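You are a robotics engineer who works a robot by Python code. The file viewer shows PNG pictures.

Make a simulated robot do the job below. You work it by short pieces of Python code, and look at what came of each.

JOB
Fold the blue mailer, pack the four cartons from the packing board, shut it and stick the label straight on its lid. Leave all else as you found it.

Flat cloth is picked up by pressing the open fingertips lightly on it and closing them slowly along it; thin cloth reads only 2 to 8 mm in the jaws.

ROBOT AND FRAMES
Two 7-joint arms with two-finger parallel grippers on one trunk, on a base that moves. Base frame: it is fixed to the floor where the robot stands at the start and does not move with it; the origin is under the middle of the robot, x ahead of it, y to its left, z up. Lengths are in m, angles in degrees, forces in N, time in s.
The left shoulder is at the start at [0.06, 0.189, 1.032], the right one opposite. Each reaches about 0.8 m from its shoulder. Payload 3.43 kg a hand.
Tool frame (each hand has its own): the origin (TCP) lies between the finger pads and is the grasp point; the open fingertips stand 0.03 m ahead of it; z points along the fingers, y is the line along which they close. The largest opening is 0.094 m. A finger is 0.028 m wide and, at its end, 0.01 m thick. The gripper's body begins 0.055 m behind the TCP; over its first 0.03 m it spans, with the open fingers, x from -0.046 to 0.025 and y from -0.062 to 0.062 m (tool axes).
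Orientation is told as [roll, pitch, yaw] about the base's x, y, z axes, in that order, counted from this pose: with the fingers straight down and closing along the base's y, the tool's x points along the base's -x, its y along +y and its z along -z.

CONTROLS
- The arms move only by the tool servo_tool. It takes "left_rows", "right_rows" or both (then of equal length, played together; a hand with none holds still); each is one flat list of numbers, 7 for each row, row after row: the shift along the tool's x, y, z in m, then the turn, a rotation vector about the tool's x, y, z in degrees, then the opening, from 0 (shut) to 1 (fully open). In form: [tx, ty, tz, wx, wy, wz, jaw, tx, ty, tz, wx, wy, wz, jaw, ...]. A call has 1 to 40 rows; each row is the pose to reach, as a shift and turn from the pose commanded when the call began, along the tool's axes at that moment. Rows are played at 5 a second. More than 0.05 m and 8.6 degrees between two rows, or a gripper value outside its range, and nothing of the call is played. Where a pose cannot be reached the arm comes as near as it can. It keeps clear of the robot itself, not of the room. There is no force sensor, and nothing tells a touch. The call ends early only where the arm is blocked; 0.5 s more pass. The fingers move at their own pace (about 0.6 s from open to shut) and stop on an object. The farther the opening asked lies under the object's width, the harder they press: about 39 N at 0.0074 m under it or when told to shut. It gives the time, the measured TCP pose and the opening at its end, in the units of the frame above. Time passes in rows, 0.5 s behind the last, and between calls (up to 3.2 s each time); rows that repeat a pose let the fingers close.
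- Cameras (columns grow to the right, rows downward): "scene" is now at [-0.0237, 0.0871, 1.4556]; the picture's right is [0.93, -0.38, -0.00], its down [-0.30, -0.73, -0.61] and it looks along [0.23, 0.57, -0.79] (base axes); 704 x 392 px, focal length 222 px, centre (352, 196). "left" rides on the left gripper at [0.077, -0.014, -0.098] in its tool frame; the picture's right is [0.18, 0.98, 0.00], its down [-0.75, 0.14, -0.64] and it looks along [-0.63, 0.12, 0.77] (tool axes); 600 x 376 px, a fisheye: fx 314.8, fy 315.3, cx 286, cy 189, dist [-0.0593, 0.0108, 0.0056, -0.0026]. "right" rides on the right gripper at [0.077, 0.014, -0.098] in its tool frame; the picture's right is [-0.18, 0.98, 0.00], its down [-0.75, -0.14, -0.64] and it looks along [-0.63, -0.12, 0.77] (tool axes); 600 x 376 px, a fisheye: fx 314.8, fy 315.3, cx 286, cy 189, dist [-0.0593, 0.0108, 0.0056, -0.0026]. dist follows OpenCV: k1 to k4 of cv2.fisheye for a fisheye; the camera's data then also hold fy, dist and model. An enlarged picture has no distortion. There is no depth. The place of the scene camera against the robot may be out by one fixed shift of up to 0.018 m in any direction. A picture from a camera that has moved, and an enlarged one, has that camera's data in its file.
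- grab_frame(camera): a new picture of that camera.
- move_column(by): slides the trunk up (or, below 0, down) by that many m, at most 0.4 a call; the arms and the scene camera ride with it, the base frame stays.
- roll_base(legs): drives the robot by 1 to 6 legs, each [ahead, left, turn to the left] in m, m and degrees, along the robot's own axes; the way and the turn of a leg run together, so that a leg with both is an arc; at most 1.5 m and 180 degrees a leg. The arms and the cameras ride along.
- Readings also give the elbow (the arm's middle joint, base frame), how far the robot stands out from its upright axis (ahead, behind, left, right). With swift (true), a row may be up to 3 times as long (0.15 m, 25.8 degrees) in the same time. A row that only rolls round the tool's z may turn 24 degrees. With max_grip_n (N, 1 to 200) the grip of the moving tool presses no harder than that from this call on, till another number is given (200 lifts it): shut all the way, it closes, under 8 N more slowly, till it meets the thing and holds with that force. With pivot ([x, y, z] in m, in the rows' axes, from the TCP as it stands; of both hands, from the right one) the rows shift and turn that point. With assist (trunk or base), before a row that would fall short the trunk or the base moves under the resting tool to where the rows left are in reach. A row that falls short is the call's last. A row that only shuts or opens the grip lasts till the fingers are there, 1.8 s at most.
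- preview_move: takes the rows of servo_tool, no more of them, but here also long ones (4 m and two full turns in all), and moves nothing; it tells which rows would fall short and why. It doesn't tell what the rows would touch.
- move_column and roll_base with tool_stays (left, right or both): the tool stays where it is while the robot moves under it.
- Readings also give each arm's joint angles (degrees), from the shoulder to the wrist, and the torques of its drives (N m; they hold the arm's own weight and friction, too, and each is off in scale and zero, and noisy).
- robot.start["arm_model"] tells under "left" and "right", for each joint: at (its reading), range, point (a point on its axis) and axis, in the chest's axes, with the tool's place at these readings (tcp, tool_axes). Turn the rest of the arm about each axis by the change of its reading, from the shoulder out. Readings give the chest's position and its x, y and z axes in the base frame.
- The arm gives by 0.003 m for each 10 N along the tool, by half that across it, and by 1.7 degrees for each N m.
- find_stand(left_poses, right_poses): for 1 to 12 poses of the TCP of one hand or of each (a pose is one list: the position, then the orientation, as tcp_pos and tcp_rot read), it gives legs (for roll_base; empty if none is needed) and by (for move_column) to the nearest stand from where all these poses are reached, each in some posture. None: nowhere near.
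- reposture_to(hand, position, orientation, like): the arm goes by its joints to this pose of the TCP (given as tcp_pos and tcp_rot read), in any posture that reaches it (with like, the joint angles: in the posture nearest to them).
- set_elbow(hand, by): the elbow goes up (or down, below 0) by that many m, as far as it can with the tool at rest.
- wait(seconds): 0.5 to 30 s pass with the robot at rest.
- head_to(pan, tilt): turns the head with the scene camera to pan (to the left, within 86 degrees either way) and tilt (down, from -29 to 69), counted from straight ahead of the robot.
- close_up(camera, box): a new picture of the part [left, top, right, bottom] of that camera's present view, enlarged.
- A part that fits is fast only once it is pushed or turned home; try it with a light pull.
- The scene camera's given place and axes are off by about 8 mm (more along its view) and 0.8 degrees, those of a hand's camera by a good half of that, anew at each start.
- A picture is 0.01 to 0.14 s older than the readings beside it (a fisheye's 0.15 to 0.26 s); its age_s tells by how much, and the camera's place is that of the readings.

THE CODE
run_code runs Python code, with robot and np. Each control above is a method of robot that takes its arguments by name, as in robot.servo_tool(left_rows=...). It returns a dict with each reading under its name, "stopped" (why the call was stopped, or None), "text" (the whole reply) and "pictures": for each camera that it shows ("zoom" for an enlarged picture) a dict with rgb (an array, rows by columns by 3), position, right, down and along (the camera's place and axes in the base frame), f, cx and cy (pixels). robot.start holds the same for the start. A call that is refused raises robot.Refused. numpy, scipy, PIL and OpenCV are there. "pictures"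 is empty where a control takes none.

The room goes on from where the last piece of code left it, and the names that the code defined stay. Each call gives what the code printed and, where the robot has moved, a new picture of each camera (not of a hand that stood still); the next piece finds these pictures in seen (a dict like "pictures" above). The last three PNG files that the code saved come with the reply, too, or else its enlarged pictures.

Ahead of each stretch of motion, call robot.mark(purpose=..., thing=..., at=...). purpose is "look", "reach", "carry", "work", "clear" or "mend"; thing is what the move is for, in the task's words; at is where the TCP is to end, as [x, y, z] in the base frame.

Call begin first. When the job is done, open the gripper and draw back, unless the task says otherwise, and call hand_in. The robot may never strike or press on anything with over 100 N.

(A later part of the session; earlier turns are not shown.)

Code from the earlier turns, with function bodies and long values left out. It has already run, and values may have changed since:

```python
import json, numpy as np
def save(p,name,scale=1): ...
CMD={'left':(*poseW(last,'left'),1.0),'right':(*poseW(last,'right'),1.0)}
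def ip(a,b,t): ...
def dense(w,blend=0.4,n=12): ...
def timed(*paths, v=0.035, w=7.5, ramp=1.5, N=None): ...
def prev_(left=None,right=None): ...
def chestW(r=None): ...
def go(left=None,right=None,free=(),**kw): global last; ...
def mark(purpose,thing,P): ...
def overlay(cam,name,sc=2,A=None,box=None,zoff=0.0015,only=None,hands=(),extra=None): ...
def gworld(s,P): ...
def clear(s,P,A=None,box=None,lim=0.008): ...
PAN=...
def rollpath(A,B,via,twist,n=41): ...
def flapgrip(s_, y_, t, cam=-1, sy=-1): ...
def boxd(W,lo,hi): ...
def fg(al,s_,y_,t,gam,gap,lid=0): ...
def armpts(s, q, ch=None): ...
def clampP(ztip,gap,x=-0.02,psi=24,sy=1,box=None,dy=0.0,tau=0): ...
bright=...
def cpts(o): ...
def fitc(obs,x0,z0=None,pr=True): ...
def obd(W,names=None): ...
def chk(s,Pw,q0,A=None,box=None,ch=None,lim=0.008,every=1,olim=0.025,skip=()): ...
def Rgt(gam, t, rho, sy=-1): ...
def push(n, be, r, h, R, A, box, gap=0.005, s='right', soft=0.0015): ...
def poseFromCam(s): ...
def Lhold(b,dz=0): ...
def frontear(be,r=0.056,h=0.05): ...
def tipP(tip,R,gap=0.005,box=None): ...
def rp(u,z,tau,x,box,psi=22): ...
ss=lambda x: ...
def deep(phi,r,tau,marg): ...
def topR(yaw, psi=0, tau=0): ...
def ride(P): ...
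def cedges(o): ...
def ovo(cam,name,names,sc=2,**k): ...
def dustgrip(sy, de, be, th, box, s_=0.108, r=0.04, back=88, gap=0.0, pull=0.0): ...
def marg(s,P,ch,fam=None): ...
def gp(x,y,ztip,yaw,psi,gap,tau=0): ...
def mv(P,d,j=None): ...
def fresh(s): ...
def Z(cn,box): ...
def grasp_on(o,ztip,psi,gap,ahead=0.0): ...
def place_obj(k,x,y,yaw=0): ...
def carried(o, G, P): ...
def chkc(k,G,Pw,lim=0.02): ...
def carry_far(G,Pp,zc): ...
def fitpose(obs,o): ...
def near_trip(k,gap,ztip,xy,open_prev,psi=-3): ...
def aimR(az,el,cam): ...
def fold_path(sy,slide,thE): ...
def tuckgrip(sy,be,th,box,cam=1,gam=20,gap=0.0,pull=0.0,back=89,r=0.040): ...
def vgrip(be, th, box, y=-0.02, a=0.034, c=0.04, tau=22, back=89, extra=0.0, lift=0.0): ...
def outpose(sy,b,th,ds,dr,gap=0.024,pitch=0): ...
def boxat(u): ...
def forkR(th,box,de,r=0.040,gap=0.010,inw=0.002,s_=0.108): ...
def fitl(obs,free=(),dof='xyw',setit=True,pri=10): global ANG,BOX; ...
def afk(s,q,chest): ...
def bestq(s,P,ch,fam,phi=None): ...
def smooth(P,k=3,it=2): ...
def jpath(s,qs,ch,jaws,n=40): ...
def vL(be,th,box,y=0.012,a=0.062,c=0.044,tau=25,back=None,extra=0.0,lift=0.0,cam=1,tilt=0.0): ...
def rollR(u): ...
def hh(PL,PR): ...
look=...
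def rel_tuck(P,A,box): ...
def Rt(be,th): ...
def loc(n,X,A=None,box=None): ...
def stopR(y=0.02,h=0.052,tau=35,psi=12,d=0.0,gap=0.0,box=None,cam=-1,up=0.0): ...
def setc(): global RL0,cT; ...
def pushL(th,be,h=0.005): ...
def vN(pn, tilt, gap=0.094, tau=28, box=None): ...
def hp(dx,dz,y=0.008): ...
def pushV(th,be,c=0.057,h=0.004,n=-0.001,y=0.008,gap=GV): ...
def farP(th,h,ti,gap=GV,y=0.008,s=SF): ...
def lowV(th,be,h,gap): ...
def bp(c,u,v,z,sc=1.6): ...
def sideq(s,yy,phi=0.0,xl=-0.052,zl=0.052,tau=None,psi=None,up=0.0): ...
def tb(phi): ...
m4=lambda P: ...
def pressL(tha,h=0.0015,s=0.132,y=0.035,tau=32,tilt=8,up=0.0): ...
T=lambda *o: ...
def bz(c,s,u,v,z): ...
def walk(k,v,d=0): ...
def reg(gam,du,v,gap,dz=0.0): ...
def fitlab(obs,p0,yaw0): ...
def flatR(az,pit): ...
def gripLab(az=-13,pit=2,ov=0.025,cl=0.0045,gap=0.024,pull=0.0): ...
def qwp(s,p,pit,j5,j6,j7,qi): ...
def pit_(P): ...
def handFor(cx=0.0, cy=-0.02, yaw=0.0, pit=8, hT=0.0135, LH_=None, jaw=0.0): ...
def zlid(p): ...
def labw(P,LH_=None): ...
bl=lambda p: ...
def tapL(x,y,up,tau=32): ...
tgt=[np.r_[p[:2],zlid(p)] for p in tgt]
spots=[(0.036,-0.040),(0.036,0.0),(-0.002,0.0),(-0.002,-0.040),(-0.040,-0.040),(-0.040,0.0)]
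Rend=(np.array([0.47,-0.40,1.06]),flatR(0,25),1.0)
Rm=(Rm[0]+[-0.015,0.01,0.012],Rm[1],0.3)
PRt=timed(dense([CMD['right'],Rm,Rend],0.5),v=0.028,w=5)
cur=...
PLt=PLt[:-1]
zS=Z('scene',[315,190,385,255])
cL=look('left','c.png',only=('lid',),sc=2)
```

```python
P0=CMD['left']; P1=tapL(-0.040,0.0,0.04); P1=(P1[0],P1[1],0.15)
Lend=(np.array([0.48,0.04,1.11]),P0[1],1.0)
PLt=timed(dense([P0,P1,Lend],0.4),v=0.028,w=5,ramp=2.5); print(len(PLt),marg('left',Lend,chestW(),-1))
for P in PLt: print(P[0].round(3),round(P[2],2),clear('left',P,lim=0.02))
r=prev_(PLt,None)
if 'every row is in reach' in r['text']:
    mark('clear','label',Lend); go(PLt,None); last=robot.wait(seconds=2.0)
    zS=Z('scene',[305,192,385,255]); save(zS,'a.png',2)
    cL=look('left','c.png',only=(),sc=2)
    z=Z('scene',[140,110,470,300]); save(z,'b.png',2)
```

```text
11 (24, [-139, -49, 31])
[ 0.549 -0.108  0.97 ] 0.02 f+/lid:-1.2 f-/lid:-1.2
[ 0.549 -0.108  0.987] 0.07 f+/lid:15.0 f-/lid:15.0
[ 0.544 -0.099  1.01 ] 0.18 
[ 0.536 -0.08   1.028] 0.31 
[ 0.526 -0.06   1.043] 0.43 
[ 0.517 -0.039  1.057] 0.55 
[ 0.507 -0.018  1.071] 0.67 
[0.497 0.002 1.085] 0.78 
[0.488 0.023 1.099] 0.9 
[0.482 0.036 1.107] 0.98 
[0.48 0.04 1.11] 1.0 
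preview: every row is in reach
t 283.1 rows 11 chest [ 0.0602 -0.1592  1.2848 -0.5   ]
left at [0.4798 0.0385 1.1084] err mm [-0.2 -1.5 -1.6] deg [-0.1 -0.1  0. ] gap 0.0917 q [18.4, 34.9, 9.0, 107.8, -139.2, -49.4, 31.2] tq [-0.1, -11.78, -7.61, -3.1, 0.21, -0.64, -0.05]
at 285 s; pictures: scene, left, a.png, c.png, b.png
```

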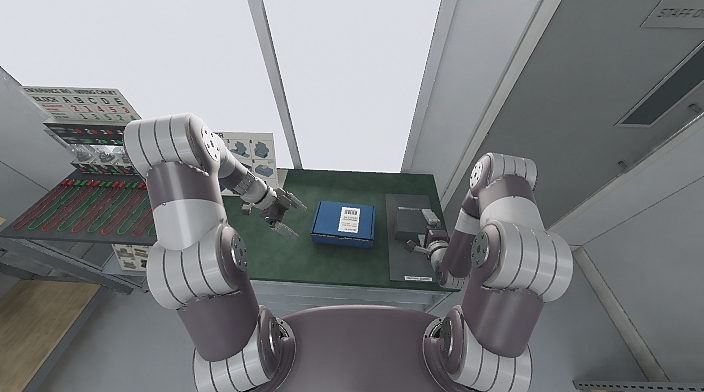

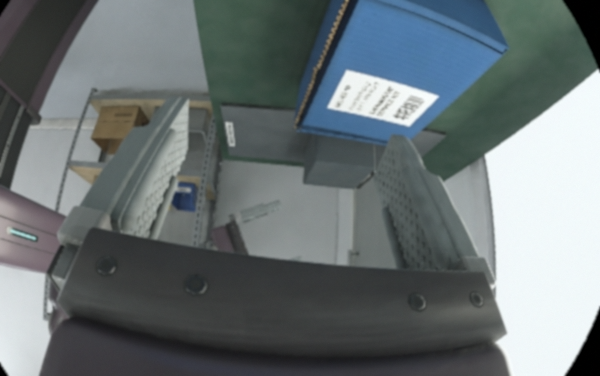

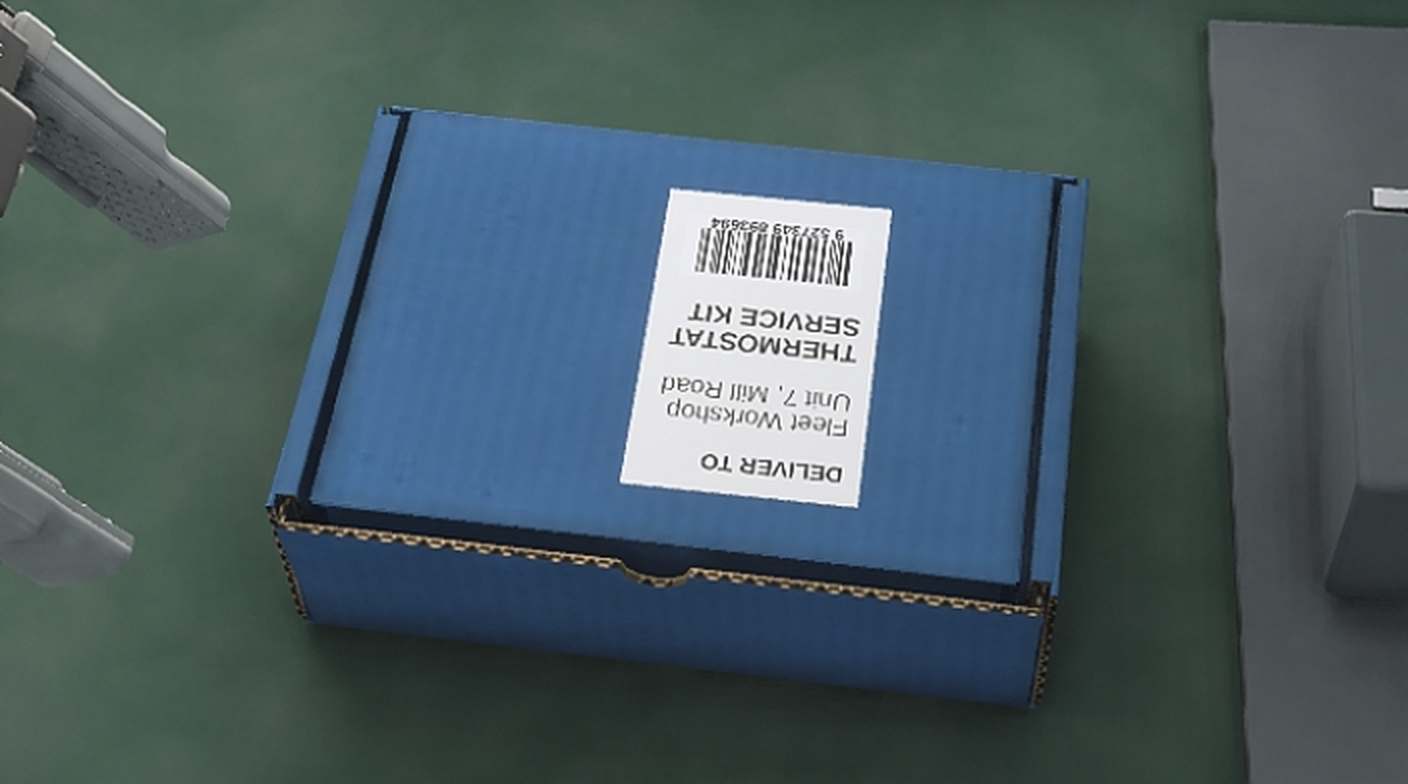

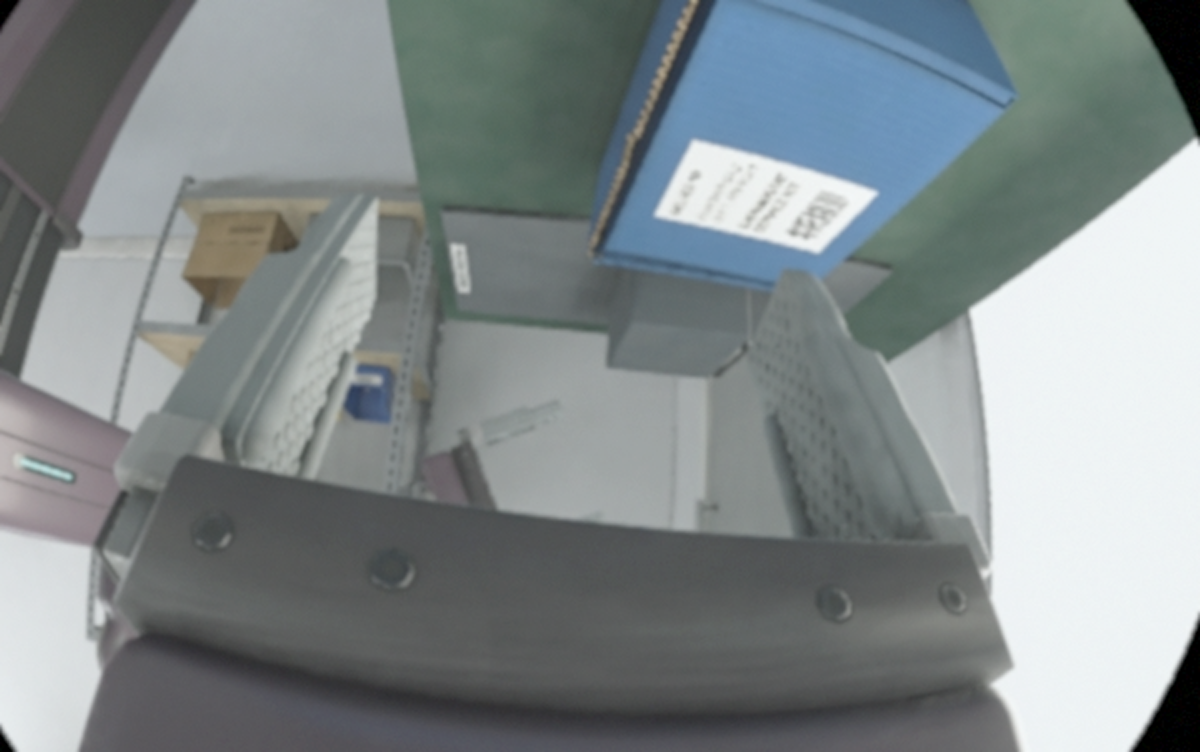

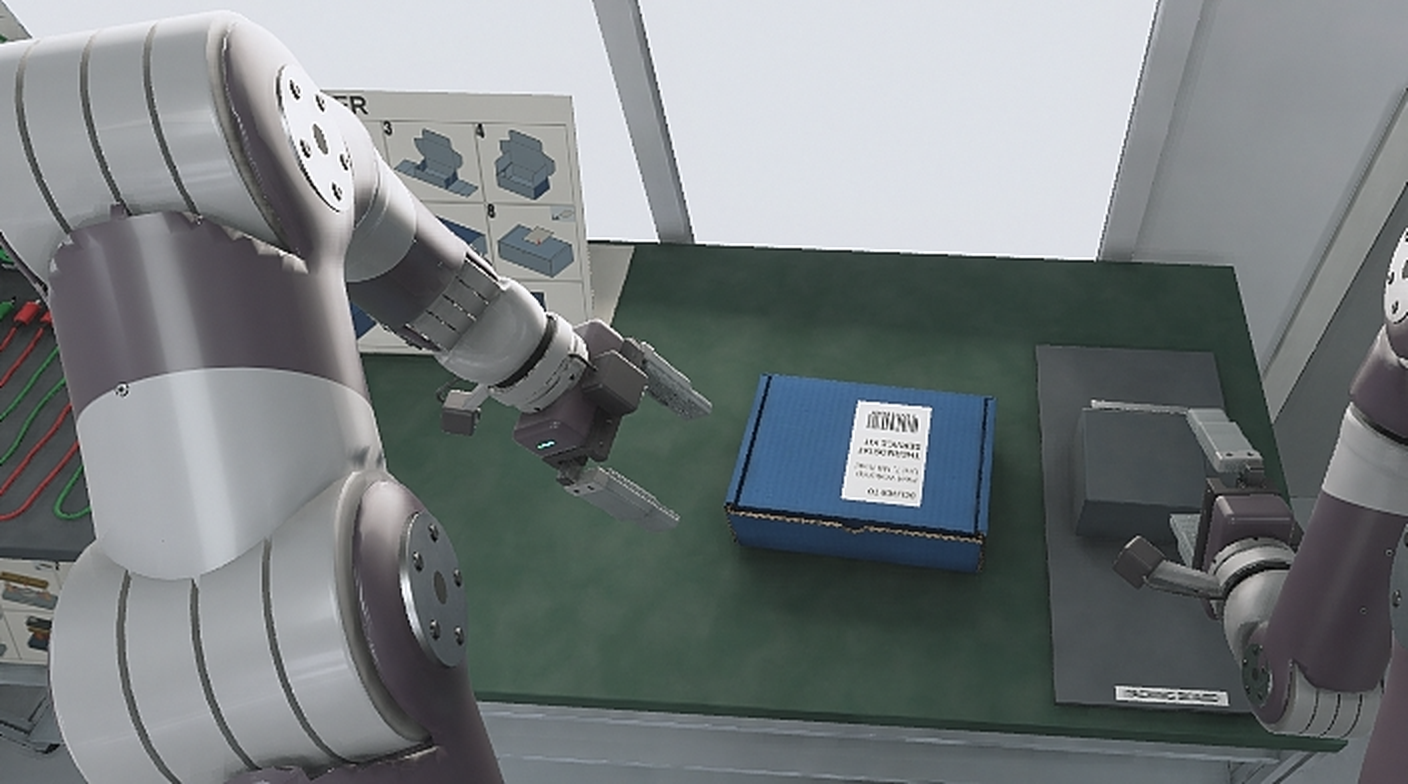

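```python
def onlid(c,u,v,dz=0.0):
    p=bz(c,2,u,v,0.94)
    for _ in range(3): p=bz(c,2,u,v,zlid(p)+dz)
    return bl(p)
C={k:onlid(zS,*uv,0.0007) for k,uv in dict(BL=(671,188),BR=(892,210),TR=(858,507),TL=(620,483)).items()}
print(C)
a=lambda p,q:np.degrees(np.arctan2(q[1]-p[1],q[0]-p[0]))
print('label long edges',a(C['TL'],C['BL']),a(C['TR'],C['BR']),'short',a(C['TR'],C['TL'])-90,a(C['BR'],C['BL'])-90)
D={k:onlid(zS,*uv) for k,uv in dict(hl=(411,112),hr=(1053,178),fr=(1019,583),fl=(311,500)).items()}; print(D)
print('lid sides',a(D['fl'],D['hl']),a(D['fr'],D['hr']),'front/hinge',a(D['fr'],D['fl'])-90,a(D['hr'],D['hl'])-90)
for k,(s_,l_) in dict(TL=((620,483),(694,139)),BL=((671,188),(879,192)),BR=((892,210),(819,253)),TR=((858,507),(654,215))).items():
    p=T((zS,2,*s_),(cL,2,*l_)); print(k,bl(p[0]),'over lid model mm',round((p[0][2]-zlid(p[0]))*1e3,1))
print(PAN['front'],PAN['feL'],PAN['outL'])
z1=Z('scene',[305,222,325,245]); save(bright(z1,1.5) if isinstance(bright(z1,1.5),dict) else z1,'a.png',1.3)
z2=Z('scene',[362,228,382,251]); save(bright(z2,1.5) if isinstance(bright(z2,1.5),dict) else z2,'b.png',1.3)
z3=Z('left',[280,0,520,160]); save(z3,'c.png',2)
```

```text
{'BL': array([0.0551, 0.0179, 0.0816]), 'BR': array([ 0.0548, -0.058 ,  0.0816]), 'TR': array([-0.0582, -0.0582,  0.0777]), 'TL': array([-0.0585,  0.0177,  0.0777])}
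label long edges 0.10087274703434754 0.1014083534251236 short 0.226464352341182 -0.226464352341182
{'hl': array([0.0769, 0.1129, 0.0817]), 'hr': array([ 0.0747, -0.1115,  0.0816]), 'fr': array([-0.0781, -0.1104,  0.0763]), 'fl': array([-0.0753,  0.114 ,  0.0764])}
lid sides -0.41408843716325877 -0.41246249173312277 front/hinge -0.7148835006310605 -0.5617053325665466
TL [-0.0579  0.0182  0.0745] over lid model mm -2.5
BL [0.0572 0.0183 0.0778] over lid model mm -3.2
BR [ 0.0565 -0.0579  0.0786] over lid model mm -2.4
TR [-0.0583 -0.058   0.075 ] over lid model mm -1.9
('bottom', [np.float64(-0.0788242), np.float64(0.0), np.float64(0.0)], array([0., 1., 0.]), [(-0.0788242, -0.119777), (-0.157052, -0.119777), (-0.157052, 0.119777), (-0.0788242, 0.119777)]) ('front', [np.float64(0.0), np.float64(0.119777), np.float64(0.0)], array([1., 0., 0.]), [(-0.081508, 0.119777), (-0.081508, 0.190848), (-0.08449000000000001, 0.19383), (-0.13916, 0.19383), (-0.151088, 0.16898000000000002), (-0.15406999999999998, 0.119777)]) ('bottom', [np.float64(0.0), np.float64(0.122759), np.float64(0.0)], array([1., 0., 0.]), [(-0.080514, 0.122759), (-0.080514, 0.20078800000000002), (0.080514, 0.20078800000000002), (0.080514, 0.122759)])
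at 285 s; pictures: a.png, b.png, c.png
```

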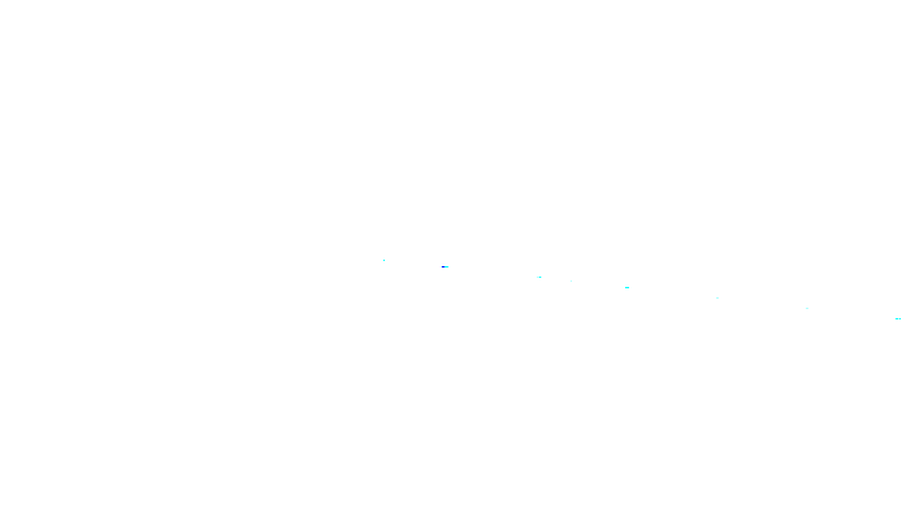

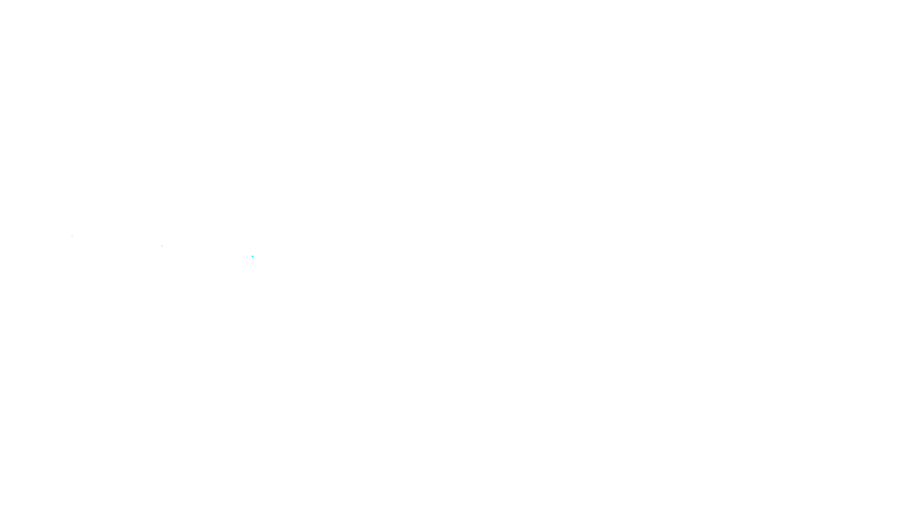

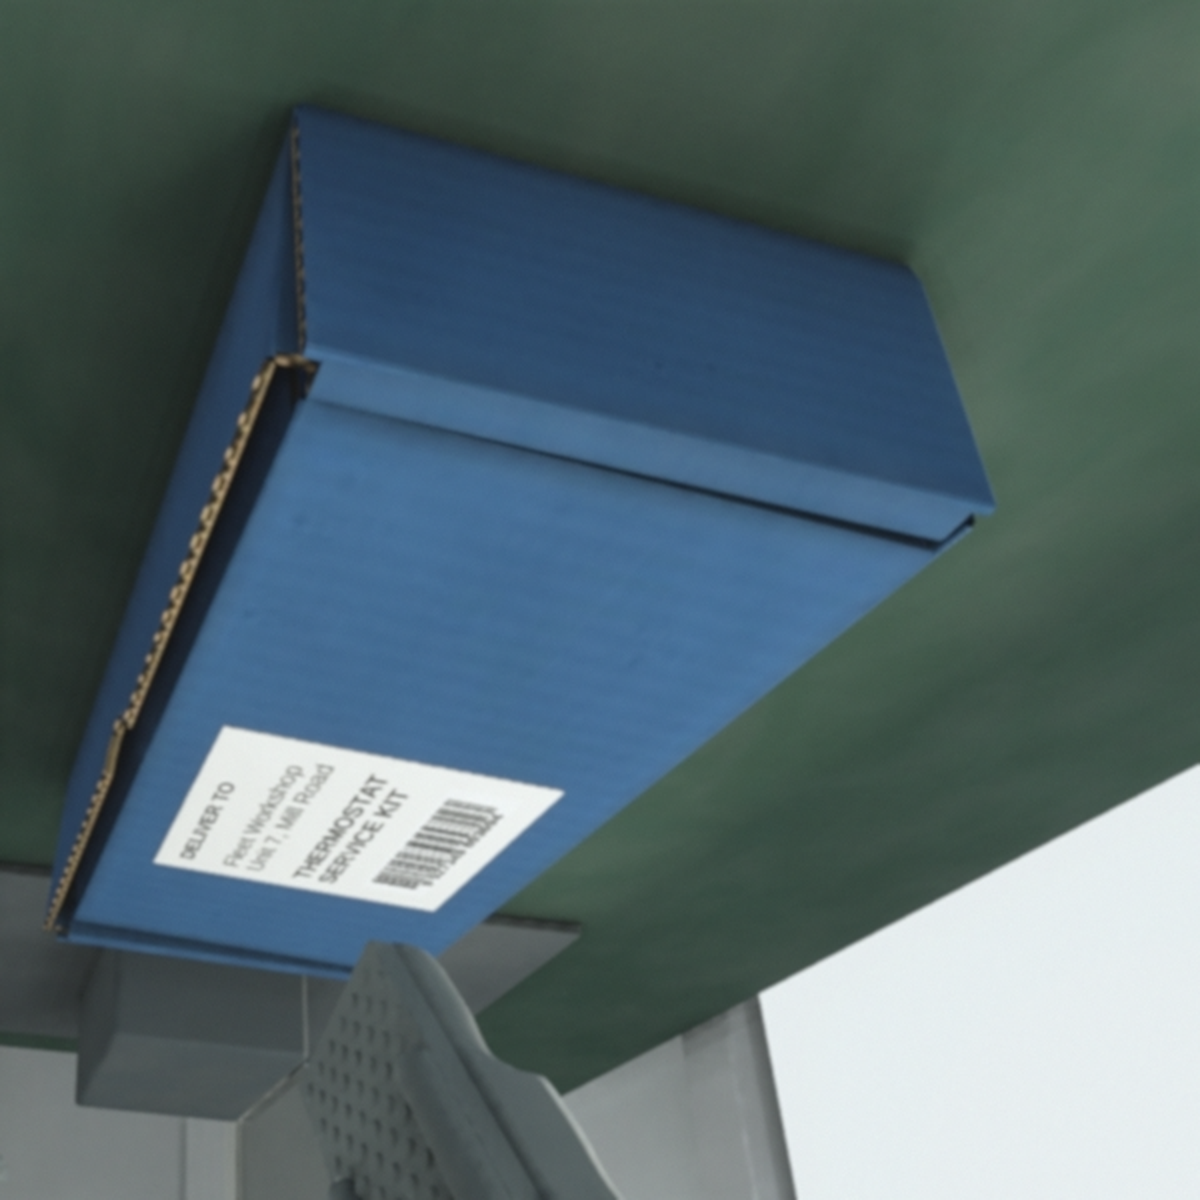

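Request:
hand_in()

```text
Handed in.
```

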